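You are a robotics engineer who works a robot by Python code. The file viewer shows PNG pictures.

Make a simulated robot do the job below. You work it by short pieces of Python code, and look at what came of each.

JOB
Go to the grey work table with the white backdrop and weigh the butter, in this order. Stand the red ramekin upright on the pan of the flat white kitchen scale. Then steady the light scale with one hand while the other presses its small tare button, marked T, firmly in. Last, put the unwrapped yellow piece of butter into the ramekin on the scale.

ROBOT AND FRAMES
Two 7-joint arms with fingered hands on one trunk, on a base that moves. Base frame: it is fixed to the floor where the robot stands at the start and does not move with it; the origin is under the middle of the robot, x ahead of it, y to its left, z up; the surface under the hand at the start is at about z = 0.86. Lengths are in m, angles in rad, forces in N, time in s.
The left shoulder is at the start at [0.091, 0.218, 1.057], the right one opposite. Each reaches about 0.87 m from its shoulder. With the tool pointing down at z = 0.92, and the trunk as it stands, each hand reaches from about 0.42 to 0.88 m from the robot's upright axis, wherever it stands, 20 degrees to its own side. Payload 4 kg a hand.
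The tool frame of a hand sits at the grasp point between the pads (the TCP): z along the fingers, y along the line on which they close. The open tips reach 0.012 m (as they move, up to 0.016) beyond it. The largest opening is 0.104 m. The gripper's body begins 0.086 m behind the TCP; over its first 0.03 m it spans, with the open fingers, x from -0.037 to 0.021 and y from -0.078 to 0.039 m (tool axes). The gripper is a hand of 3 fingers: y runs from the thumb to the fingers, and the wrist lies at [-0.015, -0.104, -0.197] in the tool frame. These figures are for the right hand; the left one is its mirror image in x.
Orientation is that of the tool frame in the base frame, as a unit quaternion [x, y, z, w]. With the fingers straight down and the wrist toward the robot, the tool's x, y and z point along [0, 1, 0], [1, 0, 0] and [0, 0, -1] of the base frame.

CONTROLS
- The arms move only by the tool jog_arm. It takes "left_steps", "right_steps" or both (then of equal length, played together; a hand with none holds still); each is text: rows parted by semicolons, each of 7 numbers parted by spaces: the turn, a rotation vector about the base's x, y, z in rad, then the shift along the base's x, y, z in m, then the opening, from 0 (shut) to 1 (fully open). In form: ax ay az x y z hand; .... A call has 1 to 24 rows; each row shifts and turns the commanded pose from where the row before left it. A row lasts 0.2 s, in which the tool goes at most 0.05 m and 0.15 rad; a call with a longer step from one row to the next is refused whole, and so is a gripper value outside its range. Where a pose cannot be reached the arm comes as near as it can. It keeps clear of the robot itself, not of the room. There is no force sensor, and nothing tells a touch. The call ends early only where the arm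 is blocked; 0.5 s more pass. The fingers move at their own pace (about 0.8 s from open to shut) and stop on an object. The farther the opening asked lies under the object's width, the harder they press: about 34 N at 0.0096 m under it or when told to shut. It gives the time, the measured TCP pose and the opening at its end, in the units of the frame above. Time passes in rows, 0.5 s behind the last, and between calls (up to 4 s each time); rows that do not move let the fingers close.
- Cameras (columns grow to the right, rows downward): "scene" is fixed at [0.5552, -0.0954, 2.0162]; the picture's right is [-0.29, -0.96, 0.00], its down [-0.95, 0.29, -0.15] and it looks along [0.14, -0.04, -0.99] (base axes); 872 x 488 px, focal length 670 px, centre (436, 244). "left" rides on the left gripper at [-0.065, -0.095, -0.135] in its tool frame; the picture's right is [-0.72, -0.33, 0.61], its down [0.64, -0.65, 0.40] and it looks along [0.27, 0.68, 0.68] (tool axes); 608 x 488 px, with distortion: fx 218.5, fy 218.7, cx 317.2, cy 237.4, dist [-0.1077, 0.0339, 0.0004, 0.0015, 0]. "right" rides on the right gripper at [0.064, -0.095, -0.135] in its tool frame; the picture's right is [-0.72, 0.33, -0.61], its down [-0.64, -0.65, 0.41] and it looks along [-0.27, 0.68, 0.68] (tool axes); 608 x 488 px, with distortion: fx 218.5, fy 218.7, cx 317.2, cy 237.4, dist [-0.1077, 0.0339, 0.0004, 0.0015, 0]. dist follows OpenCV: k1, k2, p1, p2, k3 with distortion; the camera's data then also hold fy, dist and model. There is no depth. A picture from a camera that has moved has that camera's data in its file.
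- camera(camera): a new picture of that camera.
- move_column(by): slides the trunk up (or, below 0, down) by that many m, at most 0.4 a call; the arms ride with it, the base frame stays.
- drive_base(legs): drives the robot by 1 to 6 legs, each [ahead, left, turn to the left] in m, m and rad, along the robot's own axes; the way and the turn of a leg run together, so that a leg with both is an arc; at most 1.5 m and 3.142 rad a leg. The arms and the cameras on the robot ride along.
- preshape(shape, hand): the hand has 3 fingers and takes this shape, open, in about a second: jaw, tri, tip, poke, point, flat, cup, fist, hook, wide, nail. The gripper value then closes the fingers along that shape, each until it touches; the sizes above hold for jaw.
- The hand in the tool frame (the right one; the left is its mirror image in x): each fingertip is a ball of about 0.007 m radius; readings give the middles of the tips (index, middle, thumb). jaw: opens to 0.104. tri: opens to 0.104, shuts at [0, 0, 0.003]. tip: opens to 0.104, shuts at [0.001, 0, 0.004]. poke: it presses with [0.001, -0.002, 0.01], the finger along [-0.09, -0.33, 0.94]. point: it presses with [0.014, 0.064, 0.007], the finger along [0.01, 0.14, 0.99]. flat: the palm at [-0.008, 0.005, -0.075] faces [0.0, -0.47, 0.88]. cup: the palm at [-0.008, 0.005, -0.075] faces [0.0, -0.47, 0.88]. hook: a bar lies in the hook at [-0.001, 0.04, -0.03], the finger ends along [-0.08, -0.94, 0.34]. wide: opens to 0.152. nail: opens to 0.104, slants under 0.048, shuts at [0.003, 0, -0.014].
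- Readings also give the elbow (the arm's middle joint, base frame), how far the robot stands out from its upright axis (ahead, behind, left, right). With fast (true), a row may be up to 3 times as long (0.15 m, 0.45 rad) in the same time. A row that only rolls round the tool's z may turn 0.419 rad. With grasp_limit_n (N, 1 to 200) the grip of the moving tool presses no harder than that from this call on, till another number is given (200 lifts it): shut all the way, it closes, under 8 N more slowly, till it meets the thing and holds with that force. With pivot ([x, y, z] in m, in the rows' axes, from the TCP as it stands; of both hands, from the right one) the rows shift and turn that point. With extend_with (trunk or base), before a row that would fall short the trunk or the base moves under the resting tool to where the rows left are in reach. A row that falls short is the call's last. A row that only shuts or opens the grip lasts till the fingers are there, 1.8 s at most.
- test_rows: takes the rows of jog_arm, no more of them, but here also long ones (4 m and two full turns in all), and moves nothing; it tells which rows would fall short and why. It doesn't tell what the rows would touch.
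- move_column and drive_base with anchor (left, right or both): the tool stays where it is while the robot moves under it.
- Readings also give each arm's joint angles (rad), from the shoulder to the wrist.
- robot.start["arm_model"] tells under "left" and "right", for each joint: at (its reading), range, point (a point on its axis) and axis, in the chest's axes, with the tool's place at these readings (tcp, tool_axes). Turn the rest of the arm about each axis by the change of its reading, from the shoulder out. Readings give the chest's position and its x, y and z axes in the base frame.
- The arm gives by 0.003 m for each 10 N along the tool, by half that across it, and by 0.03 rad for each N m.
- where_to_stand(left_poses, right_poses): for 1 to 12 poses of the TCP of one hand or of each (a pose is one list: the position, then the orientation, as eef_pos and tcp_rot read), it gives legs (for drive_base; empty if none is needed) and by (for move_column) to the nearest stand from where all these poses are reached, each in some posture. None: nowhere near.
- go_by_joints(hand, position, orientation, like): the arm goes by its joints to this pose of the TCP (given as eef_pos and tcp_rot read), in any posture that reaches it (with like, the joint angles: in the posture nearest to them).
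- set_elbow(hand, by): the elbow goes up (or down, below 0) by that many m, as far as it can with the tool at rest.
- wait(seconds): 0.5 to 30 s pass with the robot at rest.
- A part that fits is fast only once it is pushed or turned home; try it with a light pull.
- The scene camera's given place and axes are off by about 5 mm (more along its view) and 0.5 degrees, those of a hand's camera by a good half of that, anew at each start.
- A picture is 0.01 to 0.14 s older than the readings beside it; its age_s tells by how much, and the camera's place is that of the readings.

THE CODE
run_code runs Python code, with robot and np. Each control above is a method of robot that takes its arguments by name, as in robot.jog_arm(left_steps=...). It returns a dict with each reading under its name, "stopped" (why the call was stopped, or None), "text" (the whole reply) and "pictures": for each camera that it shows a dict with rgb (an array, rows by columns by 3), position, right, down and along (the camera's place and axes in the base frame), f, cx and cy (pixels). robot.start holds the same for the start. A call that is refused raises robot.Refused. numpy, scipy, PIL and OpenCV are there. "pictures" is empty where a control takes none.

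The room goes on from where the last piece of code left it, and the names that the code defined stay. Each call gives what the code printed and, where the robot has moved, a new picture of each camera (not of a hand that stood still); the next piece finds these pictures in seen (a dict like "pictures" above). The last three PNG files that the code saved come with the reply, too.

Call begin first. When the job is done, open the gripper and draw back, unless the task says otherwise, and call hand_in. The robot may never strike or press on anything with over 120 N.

Request:
begin()

```text
The code runs in /workdir/runs/start0.
clock: 0.0
left_eef_pos: [0.5906, 0.1263, 1.1877]
left_tcp_rot: [0.707, 0.707, 0.0, -0.001]
left_grip_width: 0.1033
left_shape: jaw
left_fingertips: [[-0.0056, 0.0573, 0.0026], [0.0114, 0.0585, 0.004], [0.0007, -0.059, 0.0029]]
left_joint angles: [1.682, 0.794, -0.553, 1.454, 1.122, -2.005, 0.794]
left_elbow: [0.373, 0.3338, 1.1527]
right_eef_pos: [0.552, -0.263, 1.1888]
right_tcp_rot: [0.707, 0.707, -0.001, 0.0]
right_grip_width: 0.1037
right_shape: jaw
right_fingertips: [[0.0061, 0.0578, 0.003], [-0.0112, 0.0593, 0.0037], [0.0003, -0.0592, 0.0017]]
right_joint angles: [1.604, 1.234, -0.606, 1.6, -1.724, 1.878, -2.47]
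right_elbow: [0.2937, -0.4451, 1.155]
trunk travel left (down, up): [-0.45, 0.49]
robot x, y, heading: [-0.0007, -0.001, -0.0]
stands out: [0.666, 0.305, 0.413, 0.524]
chest position: [0.0031, -0.0006, 1.0337]
chest axes: [[1.0, 0.0, -0.0028], [0.0, 1.0, 0.0007], [0.0028, -0.0007, 1.0]]
at 0 s; pictures: scene, right, left
```

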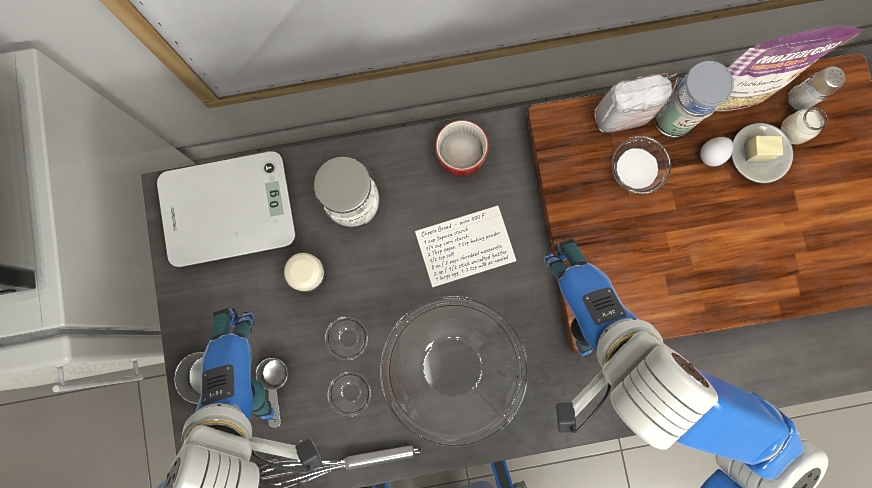

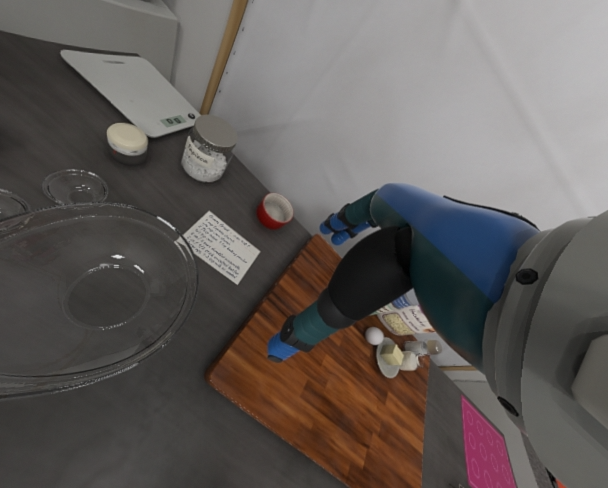

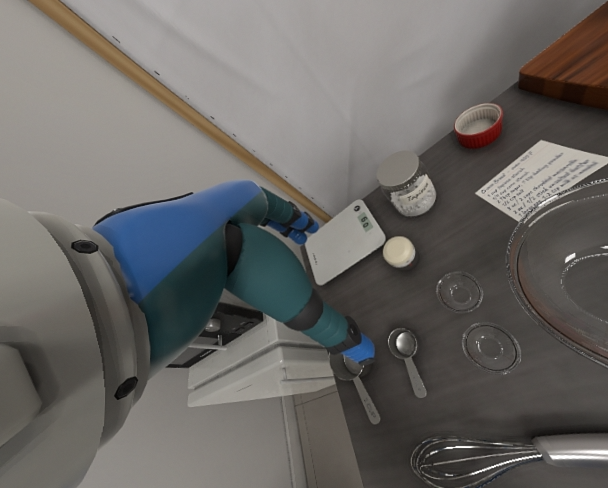

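```python
import numpy as np, cv2
from PIL import Image
s=robot.start
for k,v in s.items():
    if k not in('pictures','text'): print(k,v)
for k,p in s['pictures'].items():
    print(k,{a:b for a,b in p.items() if a!='rgb'})
P0=s['pictures']
def crop(p,x0,y0,x1,y1,sc,name):
    im=Image.fromarray(p['rgb'] if isinstance(p,dict) else p).crop((x0,y0,x1,y1)).resize((int((x1-x0)*sc),int((y1-y0)*sc)),Image.BICUBIC)
    im.save(name)
crop(P0['scene'],140,110,400,310,4,'a.png')
crop(P0['scene'],590,20,872,220,4,'b.png')
crop(P0['scene'],400,90,540,200,7,'c.png')
```

```text
stopped None
clock 0.0
left_eef_pos [0.5906, 0.1263, 1.1877]
left_tcp_rot [0.707, 0.707, 0.0, -0.001]
left_grip_width 0.1033
left_shape jaw
left_fingertips [[-0.0056, 0.0573, 0.0026], [0.0114, 0.0585, 0.004], [0.0007, -0.059, 0.0029]]
left_joint angles [1.682, 0.794, -0.553, 1.454, 1.122, -2.005, 0.794]
left_elbow [0.373, 0.3338, 1.1527]
right_eef_pos [0.552, -0.263, 1.1888]
right_tcp_rot [0.707, 0.707, -0.001, 0.0]
right_grip_width 0.1037
right_shape jaw
right_fingertips [[0.0061, 0.0578, 0.003], [-0.0112, 0.0593, 0.0037], [0.0003, -0.0592, 0.0017]]
right_joint angles [1.604, 1.234, -0.606, 1.6, -1.724, 1.878, -2.47]
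right_elbow [0.2937, -0.4451, 1.155]
trunk travel left (down, up) [-0.45, 0.49]
robot x, y, heading [-0.0007, -0.001, -0.0]
stands out [0.666, 0.305, 0.413, 0.524]
chest position [0.0031, -0.0006, 1.0337]
chest axes [[1.0, 0.0, -0.0028], [0.0, 1.0, 0.0007], [0.0028, -0.0007, 1.0]]
arm_model {'left': {'at': [1.68197, 0.79378, -0.55379, 1.45473, 1.1226, -2.00521, 0.79343], 'range': [[-1.15192, 2.96706], [-0.40143, 2.56563], [-2.56563, 2.56563], [0.03491, 2.51327], [-2.86234, 2.86234], [-2.00713, 2.00713], [-3.00197, 3.00197]], 'point': [[0.0671, 0.1557, 0.001], [0.0876, 0.2189, 0.0229], [0.1715, 0.2596, 0.0455], [0.3719, 0.3336, 0.1193], [0.4232, 0.2825, 0.1977], [0.478, 0.142, 0.3545], [0.5113, 0.1419, 0.3107]], 'axis': [[0.0008, -0.9555, -0.2949], [-0.1137, -0.2931, 0.9493], [-0.8744, -0.4241, -0.2356], [0.461, -0.5747, -0.6762], [-0.2516, 0.6461, -0.7206], [-0.5672, -0.7017, -0.4311], [-0.6055, 0.0005, 0.7959]], 'slides': [False, False, False, False, False, False, False], 'tcp': [0.5833, 0.1267, 0.1577], 'tool_axes': [[-0.0001, 1.0, -0.0007], [1.0, 0.0001, 0.0046], [0.0046, -0.0007, -1.0]]}, 'right': {'at': [1.60361, 1.23308, -0.60633, 1.60064, -1.72421, 1.87745, -2.46929], 'range': [[-1.15192, 2.96706], [-0.40143, 2.56563], [-2.56563, 2.56563], [0.03491, 2.51327], [-2.86234, 2.86234], [-2.00713, 2.00713], [-3.00197, 3.00197]], 'point': [[0.0671, -0.1543, 0.0012], [0.0877, -0.218, 0.0217], [0.1447, -0.2911, 0.0465], [0.2907, -0.4446, 0.1253], [0.351, -0.406, 0.2045], [0.4403, -0.2767, 0.355], [0.4737, -0.2768, 0.3112]], 'axis': [[-0.0008, -0.9551, 0.2961], [0.0356, -0.296, -0.9545], [0.5943, -0.7616, 0.2583], [-0.6805, -0.3051, 0.6662], [0.4107, 0.5942, 0.6916], [-0.4958, 0.7821, -0.3776], [0.6055, -0.0004, -0.7958]], 'slides': [False, False, False, False, False, False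, False], 'tcp': [0.5457, -0.2617, 0.1582], 'tool_axes': [[-0.0001, 1.0, -0.0006], [1.0, 0.0001, 0.0047], [0.0047, -0.0006, -1.0]]}}
scene {'position': array([ 0.5552, -0.0954,  2.0162]), 'right': array([-0.2933, -0.956 ,  0.    ]), 'down': array([-0.9459,  0.2901, -0.1455]), 'along': array([ 0.1391, -0.0427, -0.9894]), 'f': 670.4, 'cx': 436.0, 'cy': 244.0, 'age_s': 0.093}
right {'position': array([ 0.4578, -0.1995,  1.3233]), 'right': array([ 0.3265, -0.7197,  0.6128]), 'down': array([-0.6528, -0.6404, -0.4044]), 'along': array([ 0.6836, -0.268 , -0.6789]), 'f': 218.5, 'cx': 317.2, 'cy': 237.4, 'fy': 218.7, 'dist': array([-0.1077,  0.0339,  0.0004,  0.0015,  0.    ]), 'model': 'radial', 'age_s': 0.097}
left {'position': array([0.4951, 0.0609, 1.3237]), 'right': array([-0.3263, -0.7194, -0.6131]), 'down': array([-0.6529,  0.6406, -0.4042]), 'along': array([ 0.6835,  0.2685, -0.6788]), 'f': 218.5, 'cx': 317.2, 'cy': 237.4, 'fy': 218.7, 'dist': array([-0.1077,  0.0339,  0.0004,  0.0015,  0.    ]), 'model': 'radial', 'age_s': 0.094}
at 0 s; pictures: a.png, b.png, c.png
```

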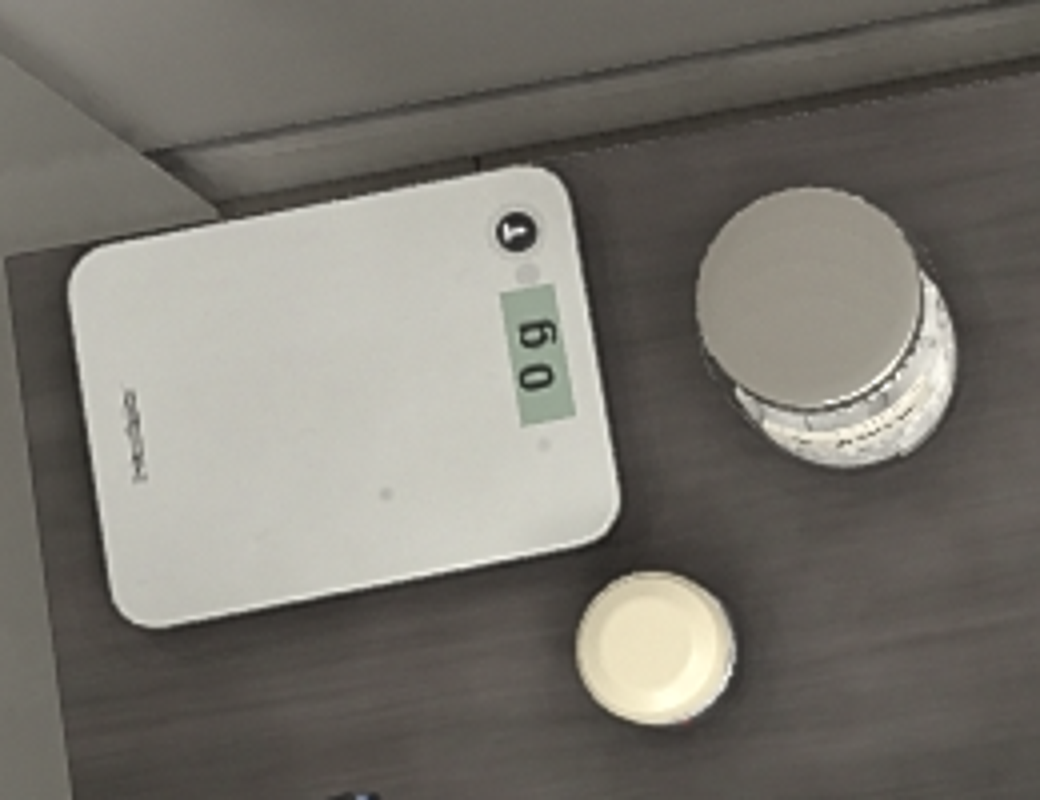

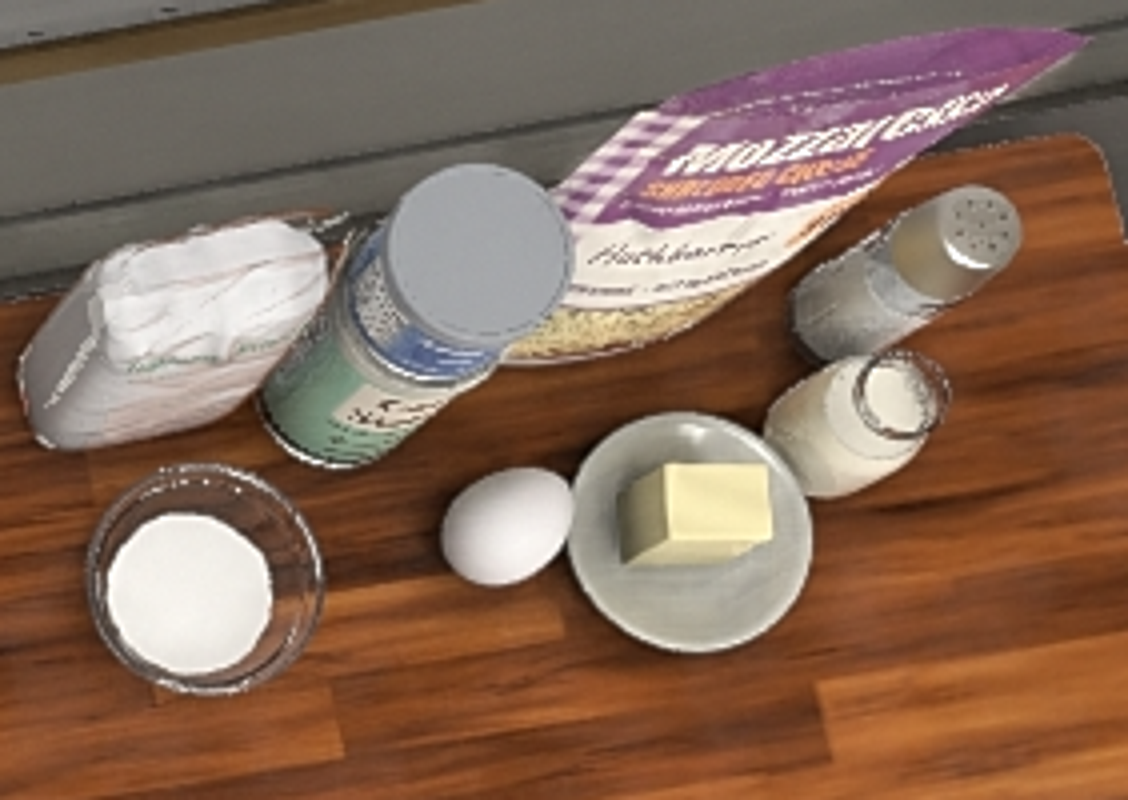

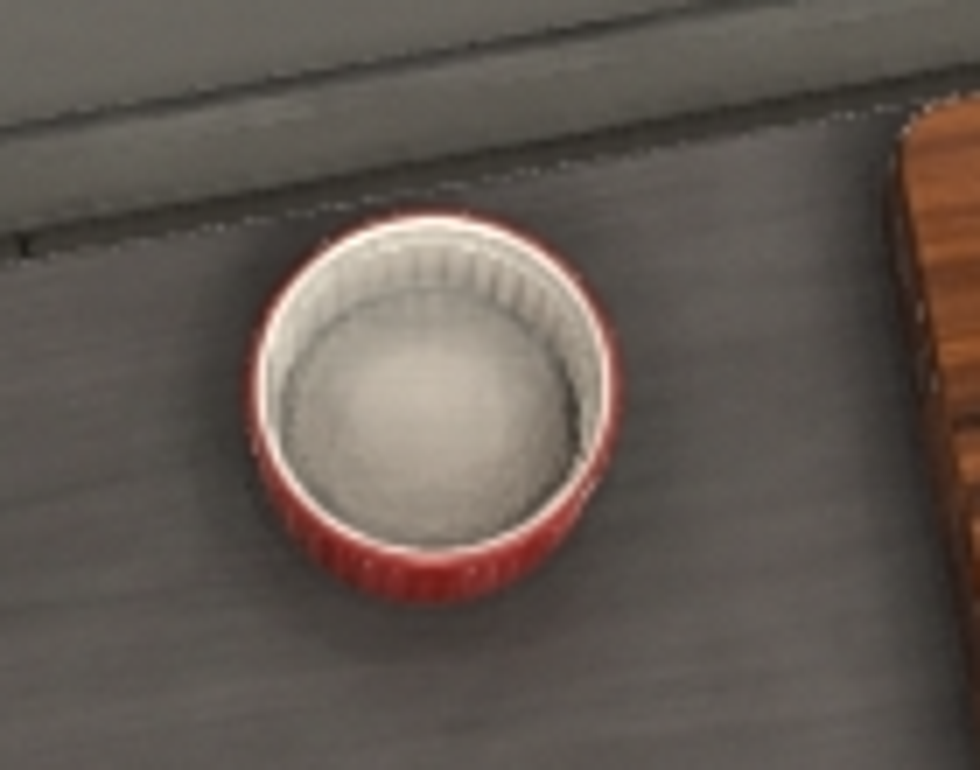

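```python
from scipy.spatial.transform import Rotation as Rot
def ray(p,u,v):
    if 'dist' in p:
        K=np.array([[p['f'],0,p['cx']],[0,p['fy'],p['cy']],[0,0,1]])
        xy=cv2.undistortPointsIter(np.array([[[u,v]]],float),K,np.array(p['dist'],float),None,None,(cv2.TERM_CRITERIA_COUNT,50,0))[0,0]
    else: xy=np.array([(u-p['cx'])/p['f'],(v-p['cy'])/p['f']])
    d=np.array(p['along'])+xy[0]*np.array(p['right'])+xy[1]*np.array(p['down'])
    return np.array(p['position']),d/np.linalg.norm(d)
def onz(p,u,v,z):
    o,d=ray(p,u,v); return o+d*(z-o[2])/d[2]
def proj(p,X):
    X=np.atleast_2d(X)-np.array(p['position'])
    x=X@p['right']/(X@p['along']); y=X@p['down']/(X@p['along'])
    if 'dist' in p:
        k1,k2,p1,p2,k3=p['dist']; r2=x*x+y*y; f=1+k1*r2+k2*r2*r2+k3*r2**3
        x,y=x*f+2*p1*x*y+p2*(r2+2*x*x), y*f+p1*(r2+2*y*y)+2*p2*x*y
        return np.stack([p['cx']+p['f']*x,p['cy']+p['fy']*y],1)
    return np.stack([p['cx']+p['f']*x,p['cy']+p['f']*y],1)
def tri(obs):
    A=np.zeros((3,3));b=np.zeros(3);R=[]
    for p,u,v in obs:
        o,d=ray(p,u,v);M=np.eye(3)-np.outer(d,d);A+=M;b+=M@o;R.append((o,M))
    X=np.linalg.solve(A,b)
    return X,[round(float(np.linalg.norm(M@(X-o))),4) for o,M in R]
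np.set_printoptions(precision=4,suppress=True)
S,Rr,L=P0['scene'],P0['right'],P0['left']
print('T',tri([(S,269,168),(Rr,191,116),(L,357,208)]))
print('ramekin rim',tri([(S,462,145),(Rr,277,208),(L,479,117)]))
print('butter top',tri([(S,769.5,145.5),(Rr,395,354)]))
print('jar top',tri([(S,342,184),(Rr,215,132),(L,398,167)]))
print('cream top',tri([(S,303,272),(Rr,126,136),(L,399,250)]))
print('paper',tri([(S,498,206),(Rr,260,251),(L,543,140)]),tri([(S,415,231),(Rr,210,210),(L,475,191)]))
for uv in [(141,173),(528,104),(178,488),(560,445),(872,390)]: print(uv,onz(S,*uv,0.86))
for uv in [(157,172),(283,150),(297,244),(168,269)]: print('scale',uv,onz(S,*uv,0.88))
crop(Rr,40,30,300,240,4,'a.png')
crop(L,290,90,520,310,4,'b.png')
crop(Rr,340,280,460,400,7,'c.png')
```

```text
T (array([0.923 , 0.094 , 0.8854]), [0.0033, 0.0039, 0.0042])
ramekin rim (array([ 0.8525, -0.2326,  0.9185]), [0.0059, 0.0073, 0.0061])
butter top (array([ 0.7083, -0.7183,  0.9332]), [0.0068, 0.0068])
jar top (array([ 0.8289, -0.027 ,  0.9901]), [0.0045, 0.0054, 0.0046])
cream top (array([0.7239, 0.0786, 0.9218]), [0.0047, 0.0033, 0.0054])
paper (array([ 0.7442, -0.2647,  0.8744]), [0.0043, 0.0045, 0.0056]) (array([ 0.7446, -0.1165,  0.8772]), [0.0029, 0.0019, 0.0035])
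(141, 173) [0.9924 0.3168 0.86  ]
(528, 104) [ 0.9125 -0.3781  0.86  ]
(178, 488) [0.4528 0.3824 0.86  ]
(560, 445) [ 0.3328 -0.2438  0.86  ]
(872, 390) [ 0.2635 -0.7762  0.86  ]
scale (157, 172) [0.9785 0.2826 0.88  ]
scale (283, 150) [0.9523 0.0627 0.88  ]
scale (297, 244) [0.7848 0.0832 0.88  ]
scale (168, 269) [0.8077 0.3047 0.88  ]
at 0 s; pictures: a.png, b.png, c.png
```

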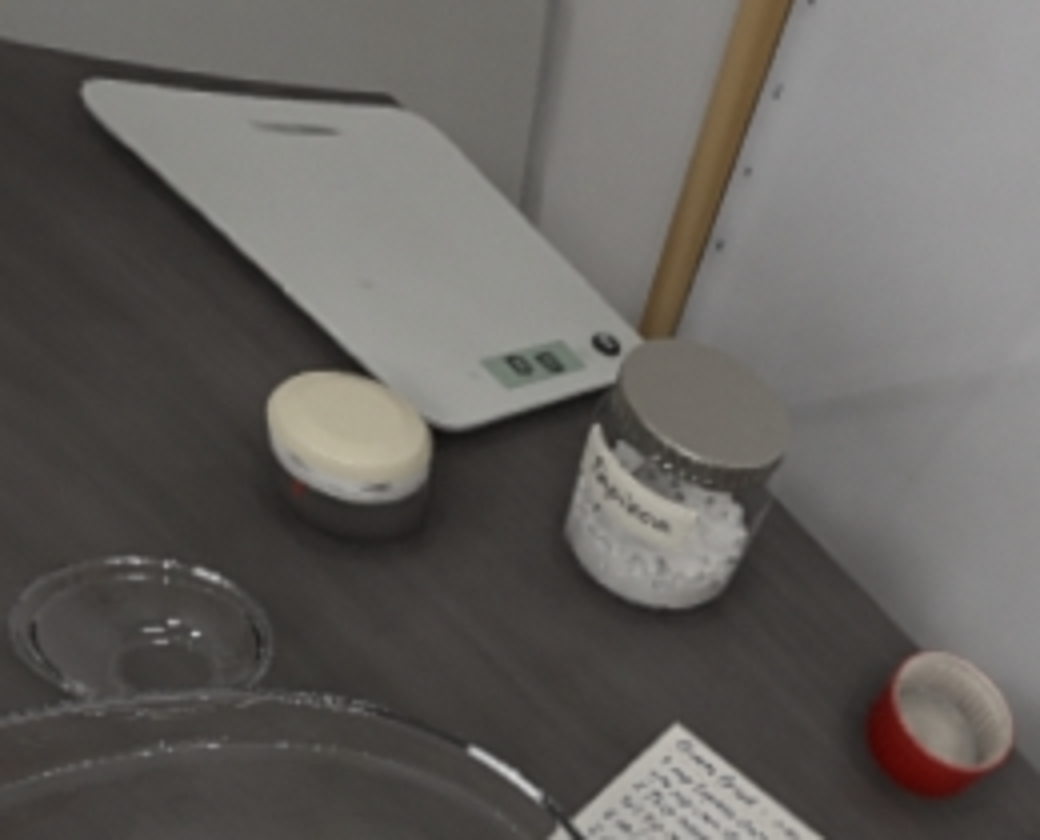

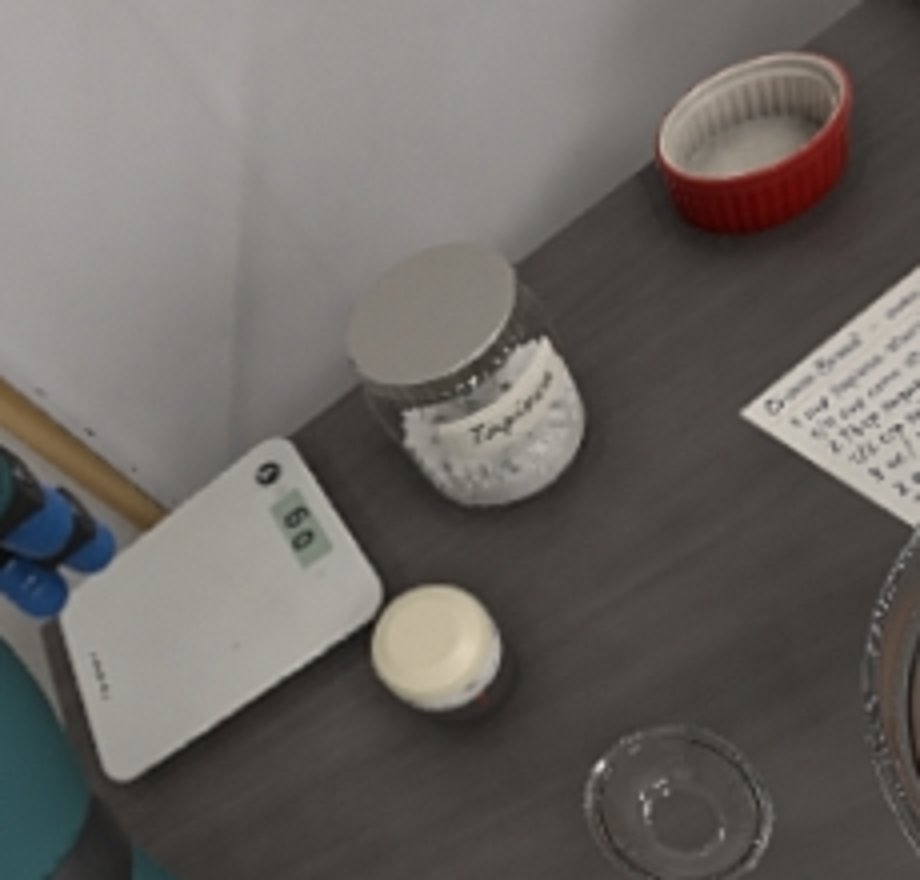

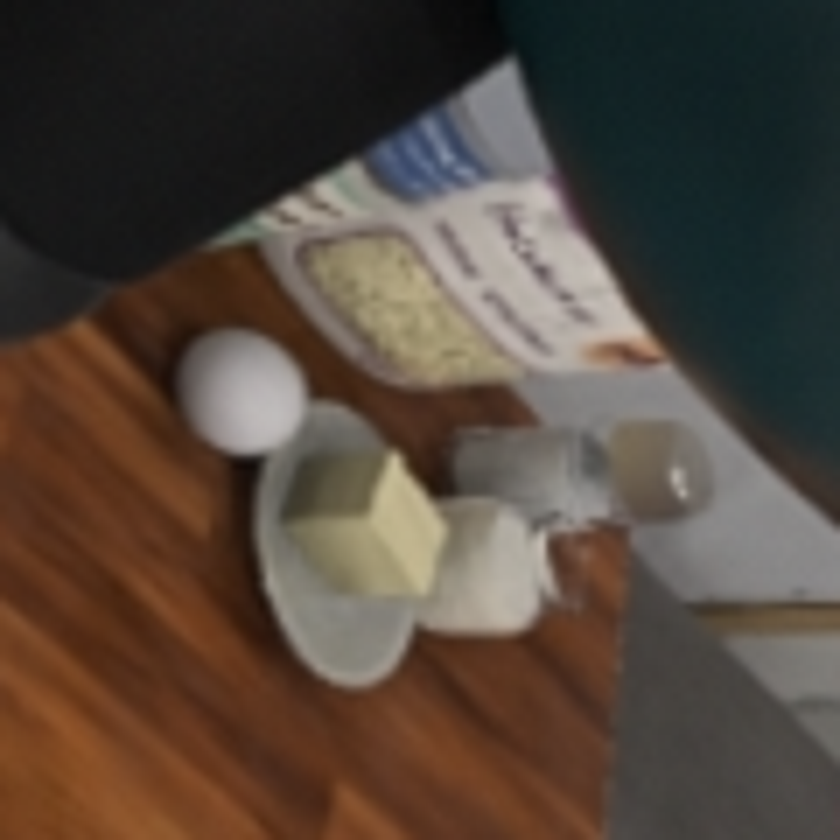

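```python
crop(S,250,380,872,488,2,'a.png')
crop(Rr,0,0,608,488,2,'b.png')
crop(L,0,0,608,488,2,'c.png')
qd=[0.7071,0.7071,0,0]
print(robot.where_to_stand(right_poses=[[0.85,-0.23,0.89]+qd,[0.88,0.19,0.92]+qd,[0.923,0.094,0.895]+qd])['text'])
print(robot.where_to_stand(left_poses=[[0.85,-0.23,0.89]+qd,[0.88,0.19,0.92]+qd,[0.83,0.29,0.895]+qd])['text'])
print(robot.where_to_stand(right_poses=[[0.71,-0.72,0.92]+qd])['text'])
# backdrop frame line: intersect planes from scene and left / right
def plane(p,a,b):
    o,d1=ray(p,*a);_,d2=ray(p,*b);n=np.cross(d1,d2);return o,n/np.linalg.norm(n)
for p,a,b in [(L,(35,0),(325,215)),(Rr,(240,0),(205,110))]:
    o,n=plane(p,a,b)
    for uv in [(211,103),(118,5)]:
        o2,d=ray(S,*uv); t=(o-o2)@n/(d@n); print(uv,o2+t*d)
```

```text
legs: [[0.075, -0.075, 0.0], [0.0, 0.0, 1.571]]
by: 0.0
legs: [[0.075, 0.15, 0.0], [0.0, 0.0, -1.571]]
by: 0.0
legs: [[0.0, -0.375, 0.0], [0.0, 0.0, 0.262]]
by: 0.0
(211, 103) [1.2053 0.228  0.5881]
(118, 5) [1.2491 0.2511 0.9591]
(211, 103) [1.1901 0.2205 0.6215]
(118, 5) [1.1307 0.192  1.1395]
at 0 s; pictures: scene, a.png, b.png, c.png
```

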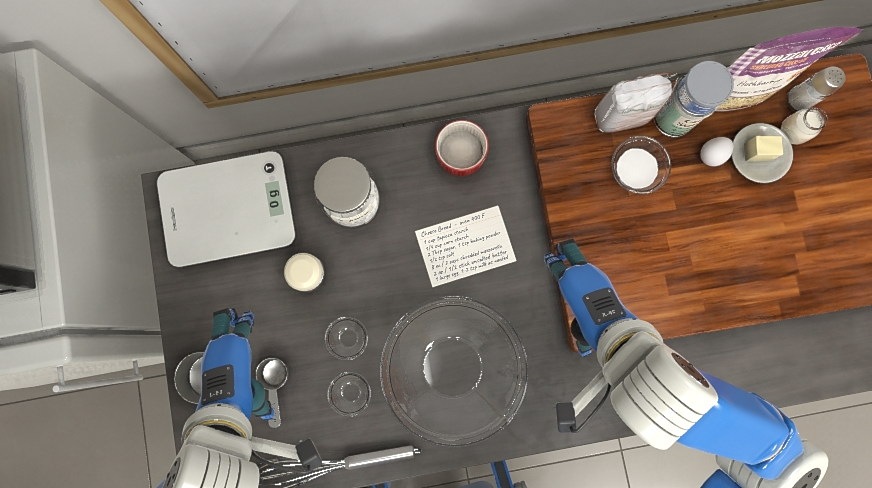

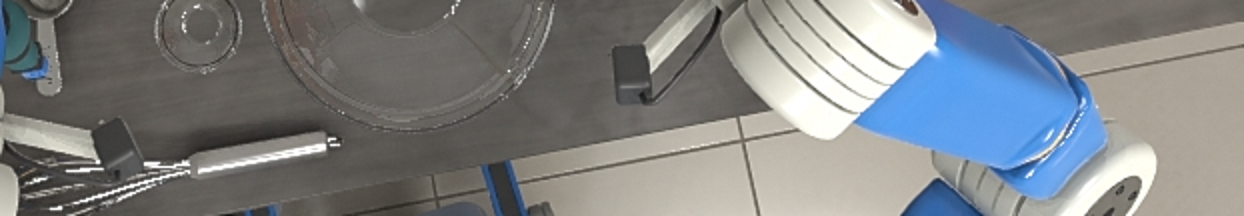

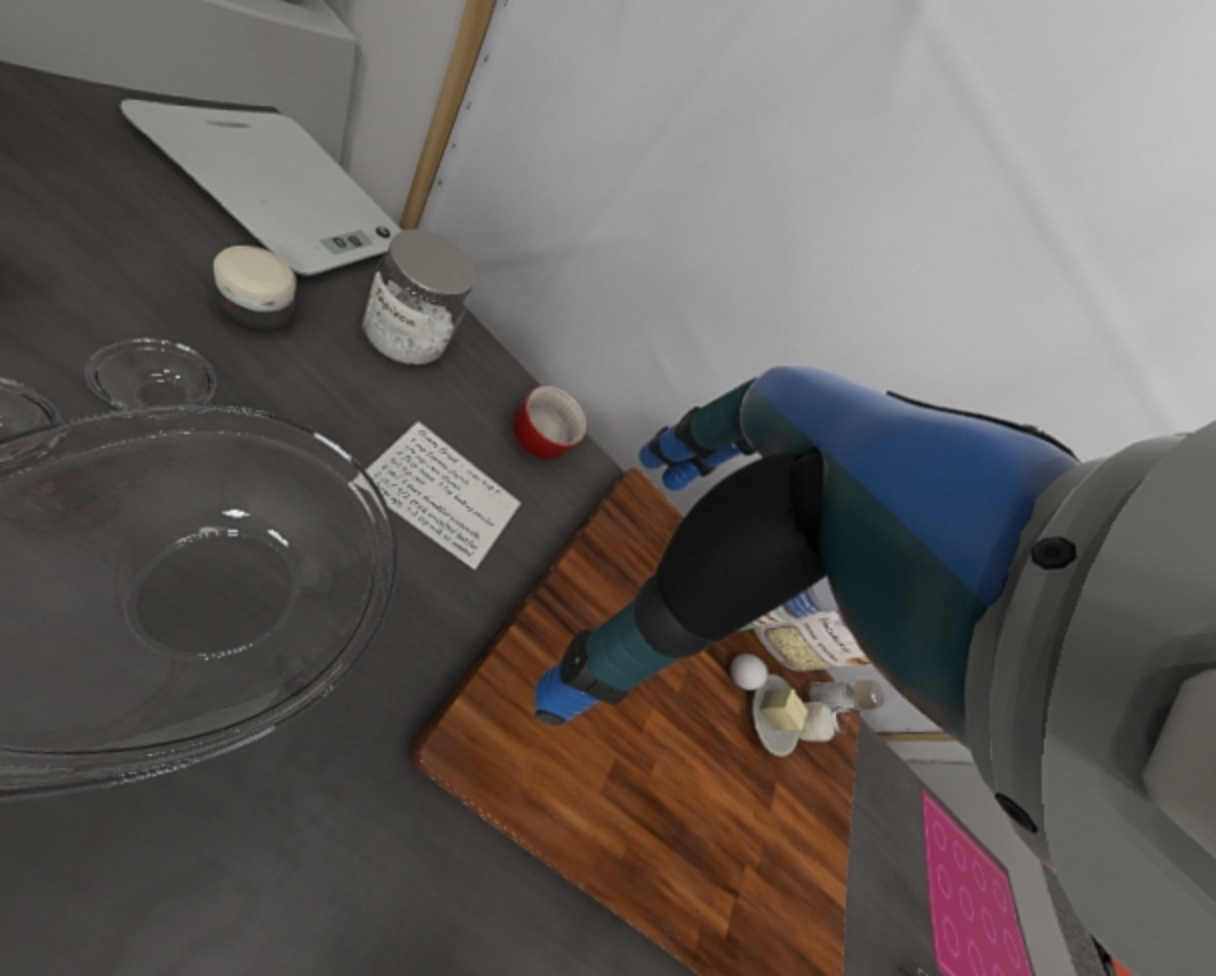

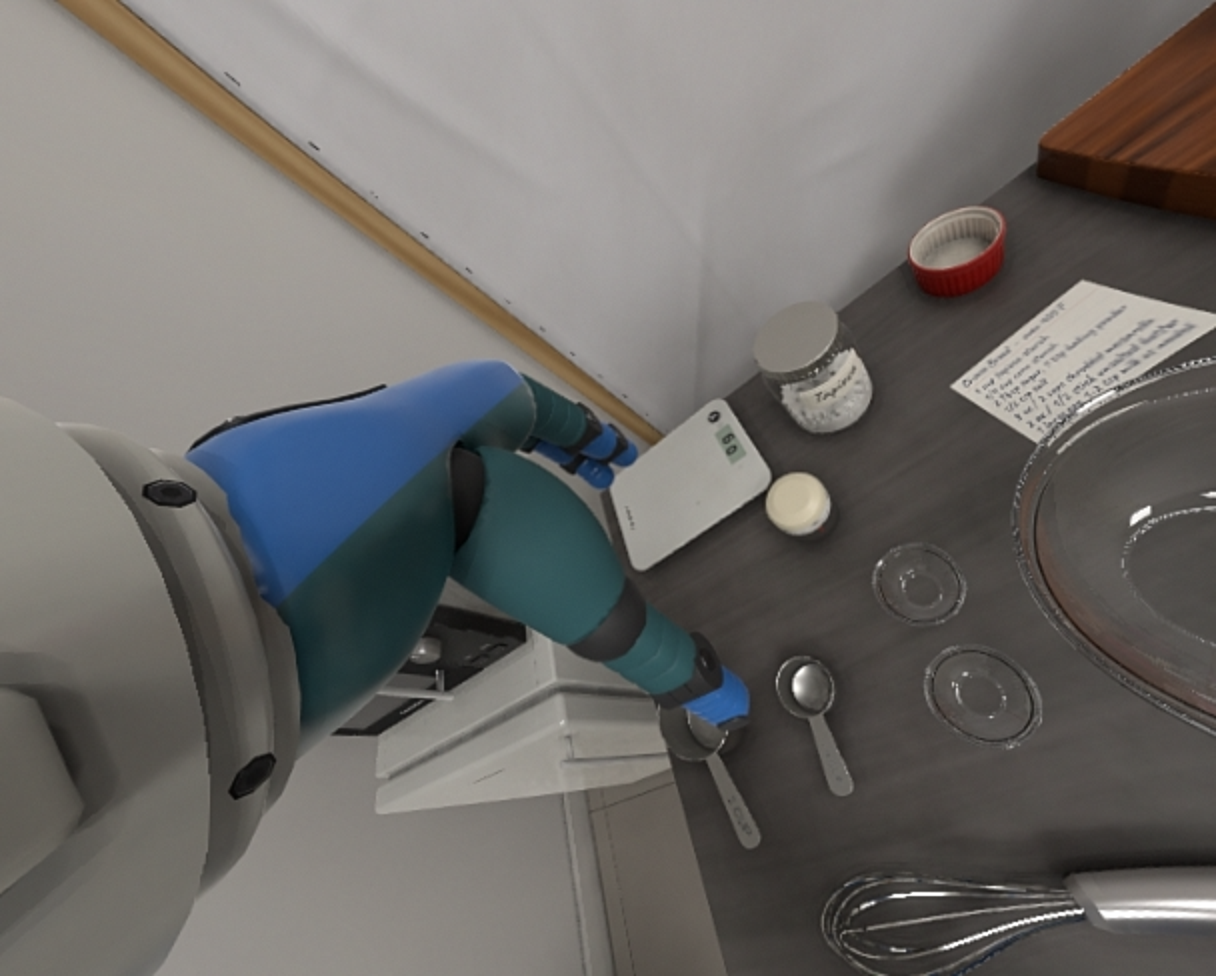

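```python
st=dict(robot.start)
G={'left':1.0,'right':1.0}
def upd(r):
    for k,v in r.items():
        if k not in('pictures',): st[k]=v
    if r.get('stopped'): print('STOPPED:',r['stopped'])
    return r
def pose(h): return np.array(st[h+'_eef_pos'],float),Rot.from_quat(st[h+'_tcp_rot'])
RD=Rot.from_quat([0.70710678,0.70710678,0,0])
def ori(yaw=0,pitch=0,roll=0):
    # yaw about base z (deg); pitch>0 tips the fingers forward; roll about the forward axis
    return Rot.from_euler('z',yaw,degrees=True)*Rot.from_euler('x',roll,degrees=True)*Rot.from_euler('y',-pitch,degrees=True)*RD
def mkrows(h,wps,step=0.035,rstep=0.11,start=None):
    p,R=start if start else pose(h); g=G[h]; rows=[]
    for wp in wps:
        p2=np.array(wp[0],float) if wp[0] is not None else p
        R2=wp[1] if len(wp)>1 and wp[1] is not None else R
        g2=wp[2] if len(wp)>2 and wp[2] is not None else g
        rv=(R2*R.inv()).as_rotvec(); dp=p2-p
        n=max(1,int(np.ceil(np.linalg.norm(dp)/step)),int(np.ceil(np.linalg.norm(rv)/rstep)))
        for i in range(n): rows.append(list(rv/n)+list(dp/n)+[g2])
        p,R,g=p2,R2,g2
    return rows
def txt(rows): return '; '.join(' '.join('%.5f'%x for x in r) for r in rows)
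def show(h):
    p,R=pose(h); print(h,'pos',p,'q',np.array(st[h+'_tcp_rot']),'w',st[h+'_grip_width'],'elb',st[h+'_elbow'],'j',st[h+'_joint angles'])
def play(h,rows,**kw):
    for i in range(0,len(rows),24):
        r=upd(robot.jog_arm(**{h+'_steps':txt(rows[i:i+24])},**kw)); G[h]=rows[i:i+24][-1][6]
        if r.get('stopped'): print(r['text']); break
    show(h); return r
def mv(h,*wps,step=0.035,rstep=0.11,**kw): return play(h,mkrows(h,wps,step,rstep),**kw)
def test(h,*wps):
    r=robot.test_rows(**{h+'_steps':txt(mkrows(h,wps,9,9))}); print(r['text']); return r
def cam(c):
    r=robot.camera(camera=c); return r['pictures'][c]
test('right',([0.50,-0.15,1.19],ori(80)))
test('right',([0.50,-0.25,1.19],ori(70)))
test('left',([0.55,0.2,1.19],ori(-70)))
```

```text
right hand would fall short: row 1 (row 1: joint 7 at its end (1 is at the shoulder); short by 0.055 m and 0.628 rad; another posture of the arm reaches the last pose; with extend_with the robot looks for a place from which the rows are in reach)
right fingertips at the last pose, as now bent (base frame): [[0.503, -0.091, 1.188], [0.52, -0.093, 1.187], [0.489, -0.208, 1.189]]
right hand would fall short: row 1 (row 1: joint 7 at its end (1 is at the shoulder); short by 0.025 m and 0.576 rad; another posture of the arm reaches the last pose; with extend_with the robot looks for a place from which the rows are in reach)
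right fingertips at the last pose, as now bent (base frame): [[0.513, -0.193, 1.188], [0.53, -0.198, 1.187], [0.479, -0.305, 1.189]]
every row is in reach
left fingertips at the last pose, as now bent (base frame): [[0.562, 0.143, 1.189], [0.579, 0.148, 1.188], [0.528, 0.255, 1.189]]
at 0 s; pictures: scene
```

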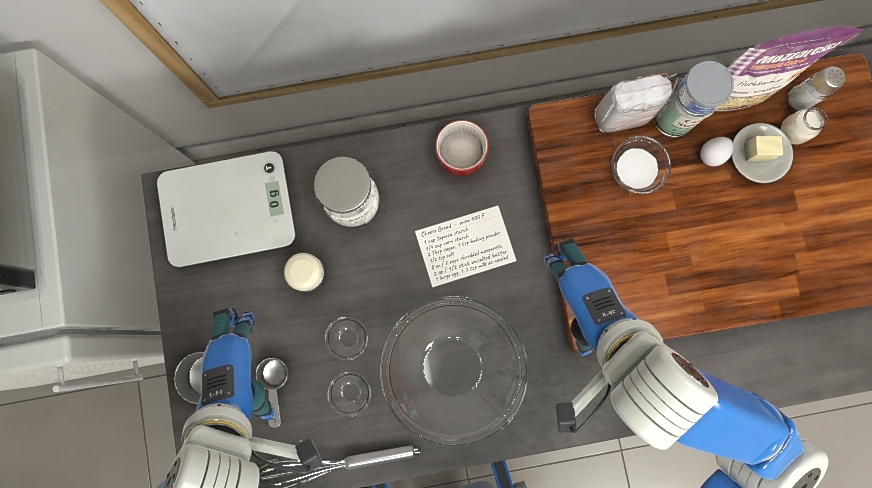

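```python
print('fridge back top',tri([(S,36,48),(Rr,178,20)]))
print('fridge front top',tri([(S,63,329),(L,277,341)]))
print('fridge door top',tri([(S,64,364),(L,282,379)]))
AM=robot.start['arm_model']
def fk(h,q):
    m=AM[h];T=np.eye(4);pts=[]
    for i in range(7):
        a=np.array(m['axis'][i]);a=a/np.linalg.norm(a);p=np.array(m['point'][i])
        pts.append(T[:3,:3]@p+T[:3,3])
        R=Rot.from_rotvec(a*(q[i]-m['at'][i])).as_matrix()
        Ti=np.eye(4);Ti[:3,:3]=R;Ti[:3,3]=p-R@p;T=T@Ti
    return T[:3,:3]@np.array(m['tcp'])+T[:3,3],T[:3,:3]@np.array(m['tool_axes']).T,np.array(pts)
from scipy.optimize import least_squares
def chest(): return np.array(st['chest position']),np.array(st['chest axes']).T
def ik(h,p,R,q0,ch=None,w=0.02):
    c,A=ch if ch else chest(); pl=A.T@(np.array(p)-c); Rl=A.T@R.as_matrix()
    rg=np.array(AM[h]['range']);q0=np.clip(q0,rg[:,0]+0.03,rg[:,1]-0.03)
    def f(q):
        a,B,_=fk(h,q); return np.r_[(a-pl)*10,Rot.from_matrix(B@Rl.T).as_rotvec()*2,w*(q-q0)]
    s=least_squares(f,q0,bounds=(rg[:,0]+0.02,rg[:,1]-0.02))
    a,B,pts=fk(h,s.x)
    return s.x,round(float(np.linalg.norm(a-pl)),4),round(float(np.linalg.norm(Rot.from_matrix(B@Rl.T).as_rotvec())),3),pts@A.T+c
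print(ik('right',[0.552,-0.263,1.189],ori(0),np.array([1.6,1.2,-0.6,1.6,1.4,-1.9,0.67])))
print(ik('left',[0.55,0.2,1.19],ori(-70),np.array(st['left_joint angles'])))
```

```text
fridge back top (array([1.275 , 0.4499, 0.8576]), [0.0045, 0.0045])
fridge front top (array([0.7685, 0.5194, 0.838 ]), [0.0001, 0.0001])
fridge door top (array([0.6973, 0.5646, 0.7935]), [0.02, 0.02])
(array([ 1.5917,  1.2187, -0.5879,  1.5915,  1.4   , -1.8872,  0.6638]), 0.0, 0.0, array([[ 0.0702, -0.1549,  1.0346],
       [ 0.0909, -0.2187,  1.0548],
       [ 0.1491, -0.2912,  1.0785],
       [ 0.2977, -0.4434,  1.1549],
       [ 0.3582, -0.4057,  1.2343],
       [ 0.4476, -0.2783,  1.3864],
       [ 0.4807, -0.2782,  1.3423]]))
(array([ 1.5372,  0.8994, -0.2943,  1.2345,  1.7079, -1.9871, -0.3651]), 0.0, 0.0, array([[0.0702, 0.1551, 1.0346],
       [0.0909, 0.2192, 1.0537],
       [0.17  , 0.2717, 1.0671],
       [0.3607, 0.379 , 1.1237],
       [0.429 , 0.3687, 1.2052],
       [0.5285, 0.3033, 1.3872],
       [0.5398, 0.2721, 1.3433]]))
at 0 s; pictures: none, as the robot has not moved
```

```python
r=mv('left',([0.50,0.16,1.19],ori(-80)))
PL1=r['pictures']['left']; print(r['pictures'].keys())
crop(PL1,0,0,608,488,2,'a.png')
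```

```text
left pos [0.4991 0.1607 1.1914] q [ 0.996  0.089 -0.002  0.001] w 0.1033 elb [0.3351, 0.4053, 1.1473] j [1.6, 1.047, -0.529, 1.414, 2.051, -1.827, -0.351]
Traceback (most recent call last):
  File "code6", line 3, in <module>
    PL1=r['pictures']['left']; print(r['pictures'].keys())
        ~~~~~~~~~~~~~^^^^^^^^
KeyError: 'left'
at 4 s; pictures: scene, left
```

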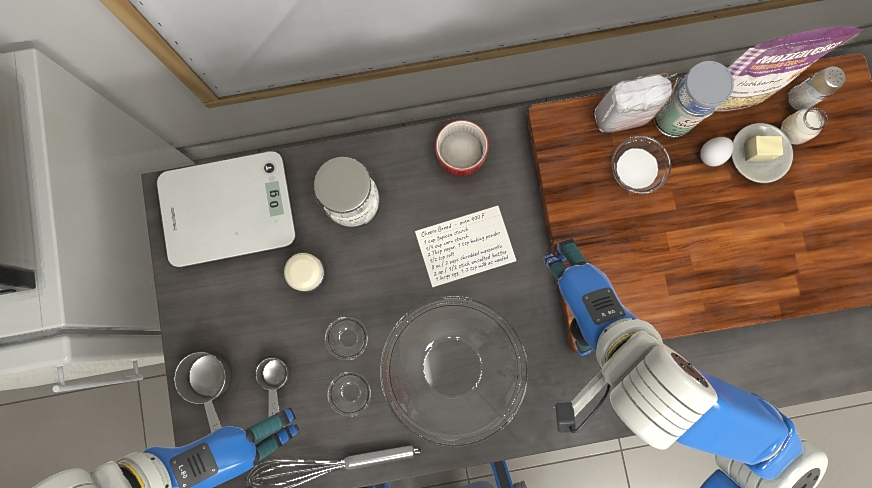

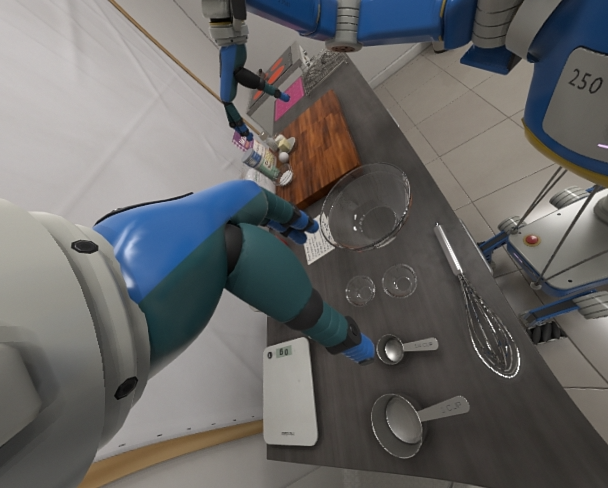

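```python
PL1=seen['left']
crop(PL1,400,0,608,400,3,'a.png')
for uv in [(522,125),(527,140),(560,165),(535,75)]:
    o,d=ray(PL1,*uv); t=(0-o[1])/d[1]; print(uv,o,d,'at y=0',o+t*d)
for uv in [(478,245),(528,330),(512,235),(533,240)]:
    print(uv,[onz(PL1,*uv,z) for z in (0.05,0.2,0.3)])
for uv in [(400,130),(500,290),(600,455)]: print('edge',onz(PL1,*uv,0.865))
print('T',tri([(S,269,168),(Rr,191,116),(L,357,208),(PL1,269.5,355)]))
print('T',tri([(Rr,191,116),(L,357,208),(PL1,269.5,355)]))
```

```text
(522, 125) [0.4184 0.2427 1.3282] [-0.4468 -0.5567 -0.7003] at y=0 [0.2236 0.     1.0229]
(527, 140) [0.4184 0.2427 1.3282] [-0.4365 -0.5199 -0.7343] at y=0 [0.2147 0.     0.9854]
(560, 165) [0.4184 0.2427 1.3282] [-0.4529 -0.4143 -0.7895] at y=0 [0.1531 0.     0.8657]
(535, 75) [0.4184 0.2427 1.3282] [-0.5129 -0.6123 -0.6017] at y=0 [0.2151 0.     1.0897]
(478, 245) [array([ 0.2089, -0.2506,  0.05  ]), array([ 0.2335, -0.1927,  0.2   ]), array([ 0.2499, -0.1541,  0.3   ])]
(528, 330) [array([0.2636, 0.1762, 0.05  ]), array([0.2817, 0.184 , 0.2   ]), array([0.2939, 0.1892, 0.3   ])]
(512, 235) [array([ 0.058 , -0.2168,  0.05  ]), array([ 0.1003, -0.1629,  0.2   ]), array([ 0.1285, -0.127 ,  0.3   ])]
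(533, 240) [array([ 0.0089, -0.1514,  0.05  ]), array([ 0.057 , -0.1051,  0.2   ]), array([ 0.089 , -0.0743,  0.3   ])]
edge [ 0.3007 -0.3673  0.865 ]
edge [0.3594 0.1519 0.865 ]
edge [0.3918 0.3405 0.865 ]
T (array([0.9243, 0.0949, 0.8792]), [0.004, 0.0064, 0.0037, 0.0076])
T (array([0.917 , 0.0944, 0.8846]), [0.0051, 0.0041, 0.007])
at 4 s; pictures: a.png
```

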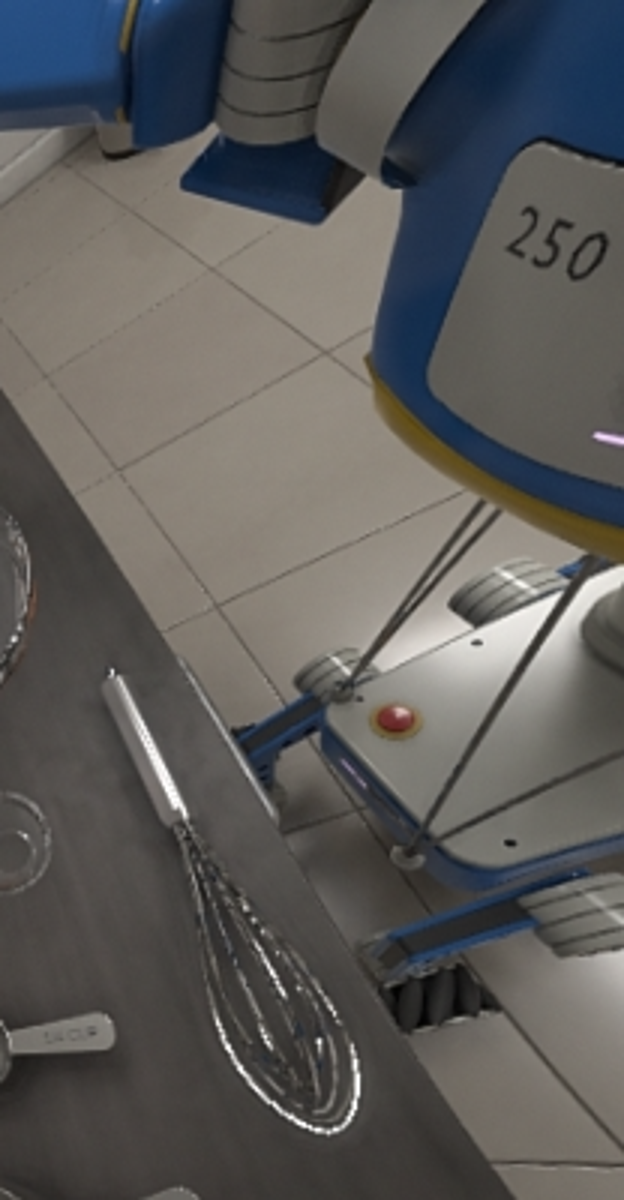

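```python
test('left',([0.36,0.45,1.17],ori(-60)))
print(ik('left',[0.36,0.45,1.17],ori(-60),np.array(st['left_joint angles'])))
test('left',([0.36,0.45,1.17],ori(-45)))
print(ik('left',[0.36,0.45,1.17],ori(-45),np.array(st['left_joint angles'])))
```

```text
every row is in reach
left fingertips at the last pose, as now bent (base frame): [[0.382, 0.396, 1.167], [0.398, 0.403, 1.166], [0.329, 0.5, 1.168]]
(array([ 0.5062,  1.7346,  0.389 ,  1.4376,  2.2666, -1.9871, -0.6067]), 0.0001, 0.0, array([[0.0701, 0.1556, 1.0345],
       [0.0801, 0.2248, 1.037 ],
       [0.0864, 0.319 , 1.0541],
       [0.1199, 0.5335, 1.1171],
       [0.1839, 0.5584, 1.1987],
       [0.321 , 0.548 , 1.3673],
       [0.3376, 0.5193, 1.3234]]))
every row is in reach
left fingertips at the last pose, as now bent (base frame): [[0.395, 0.404, 1.167], [0.408, 0.415, 1.166], [0.317, 0.491, 1.168]]
(array([ 0.4616,  1.6552,  0.5621,  1.5331,  2.0852, -1.9871, -0.3359]), 0.0001, 0.0, array([[0.0701, 0.1556, 1.0345],
       [0.0793, 0.2249, 1.0366],
       [0.0884, 0.3199, 1.0467],
       [0.1255, 0.5374, 1.0955],
       [0.1819, 0.5568, 1.184 ],
       [0.297 , 0.5345, 1.3673],
       [0.3204, 0.5111, 1.3234]]))
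at 4 s; pictures: scene
```

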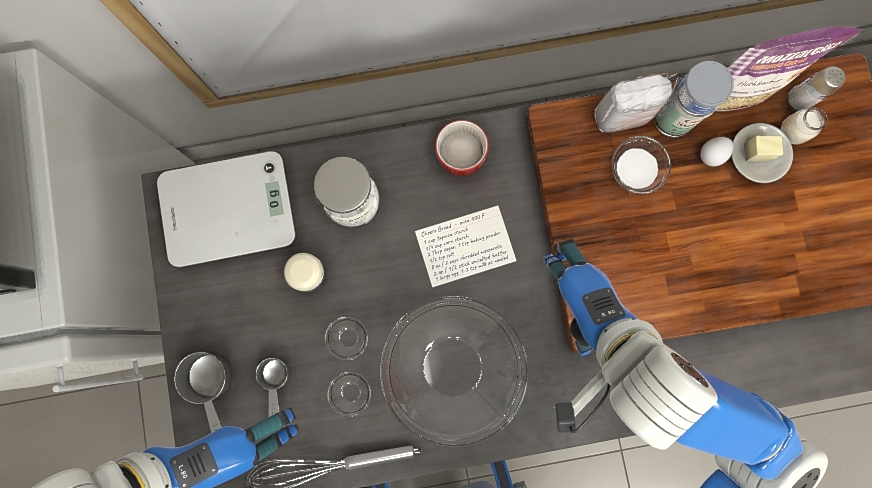

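```python
r=mv('left',([0.36,0.45,1.17],ori(-60)))
PL2=cam('left')
crop(PL2,0,0,608,488,2,'a.png')
```

```text
left pos [0.3583 0.4464 1.1707] q [ 0.966  0.26   0.001 -0.001] w 0.1033 elb [0.0445, 0.4977, 1.2023] j [0.853, 2.154, -0.421, 1.48, 2.642, -1.724, -0.922]
at 7 s; pictures: scene, left, a.png
```

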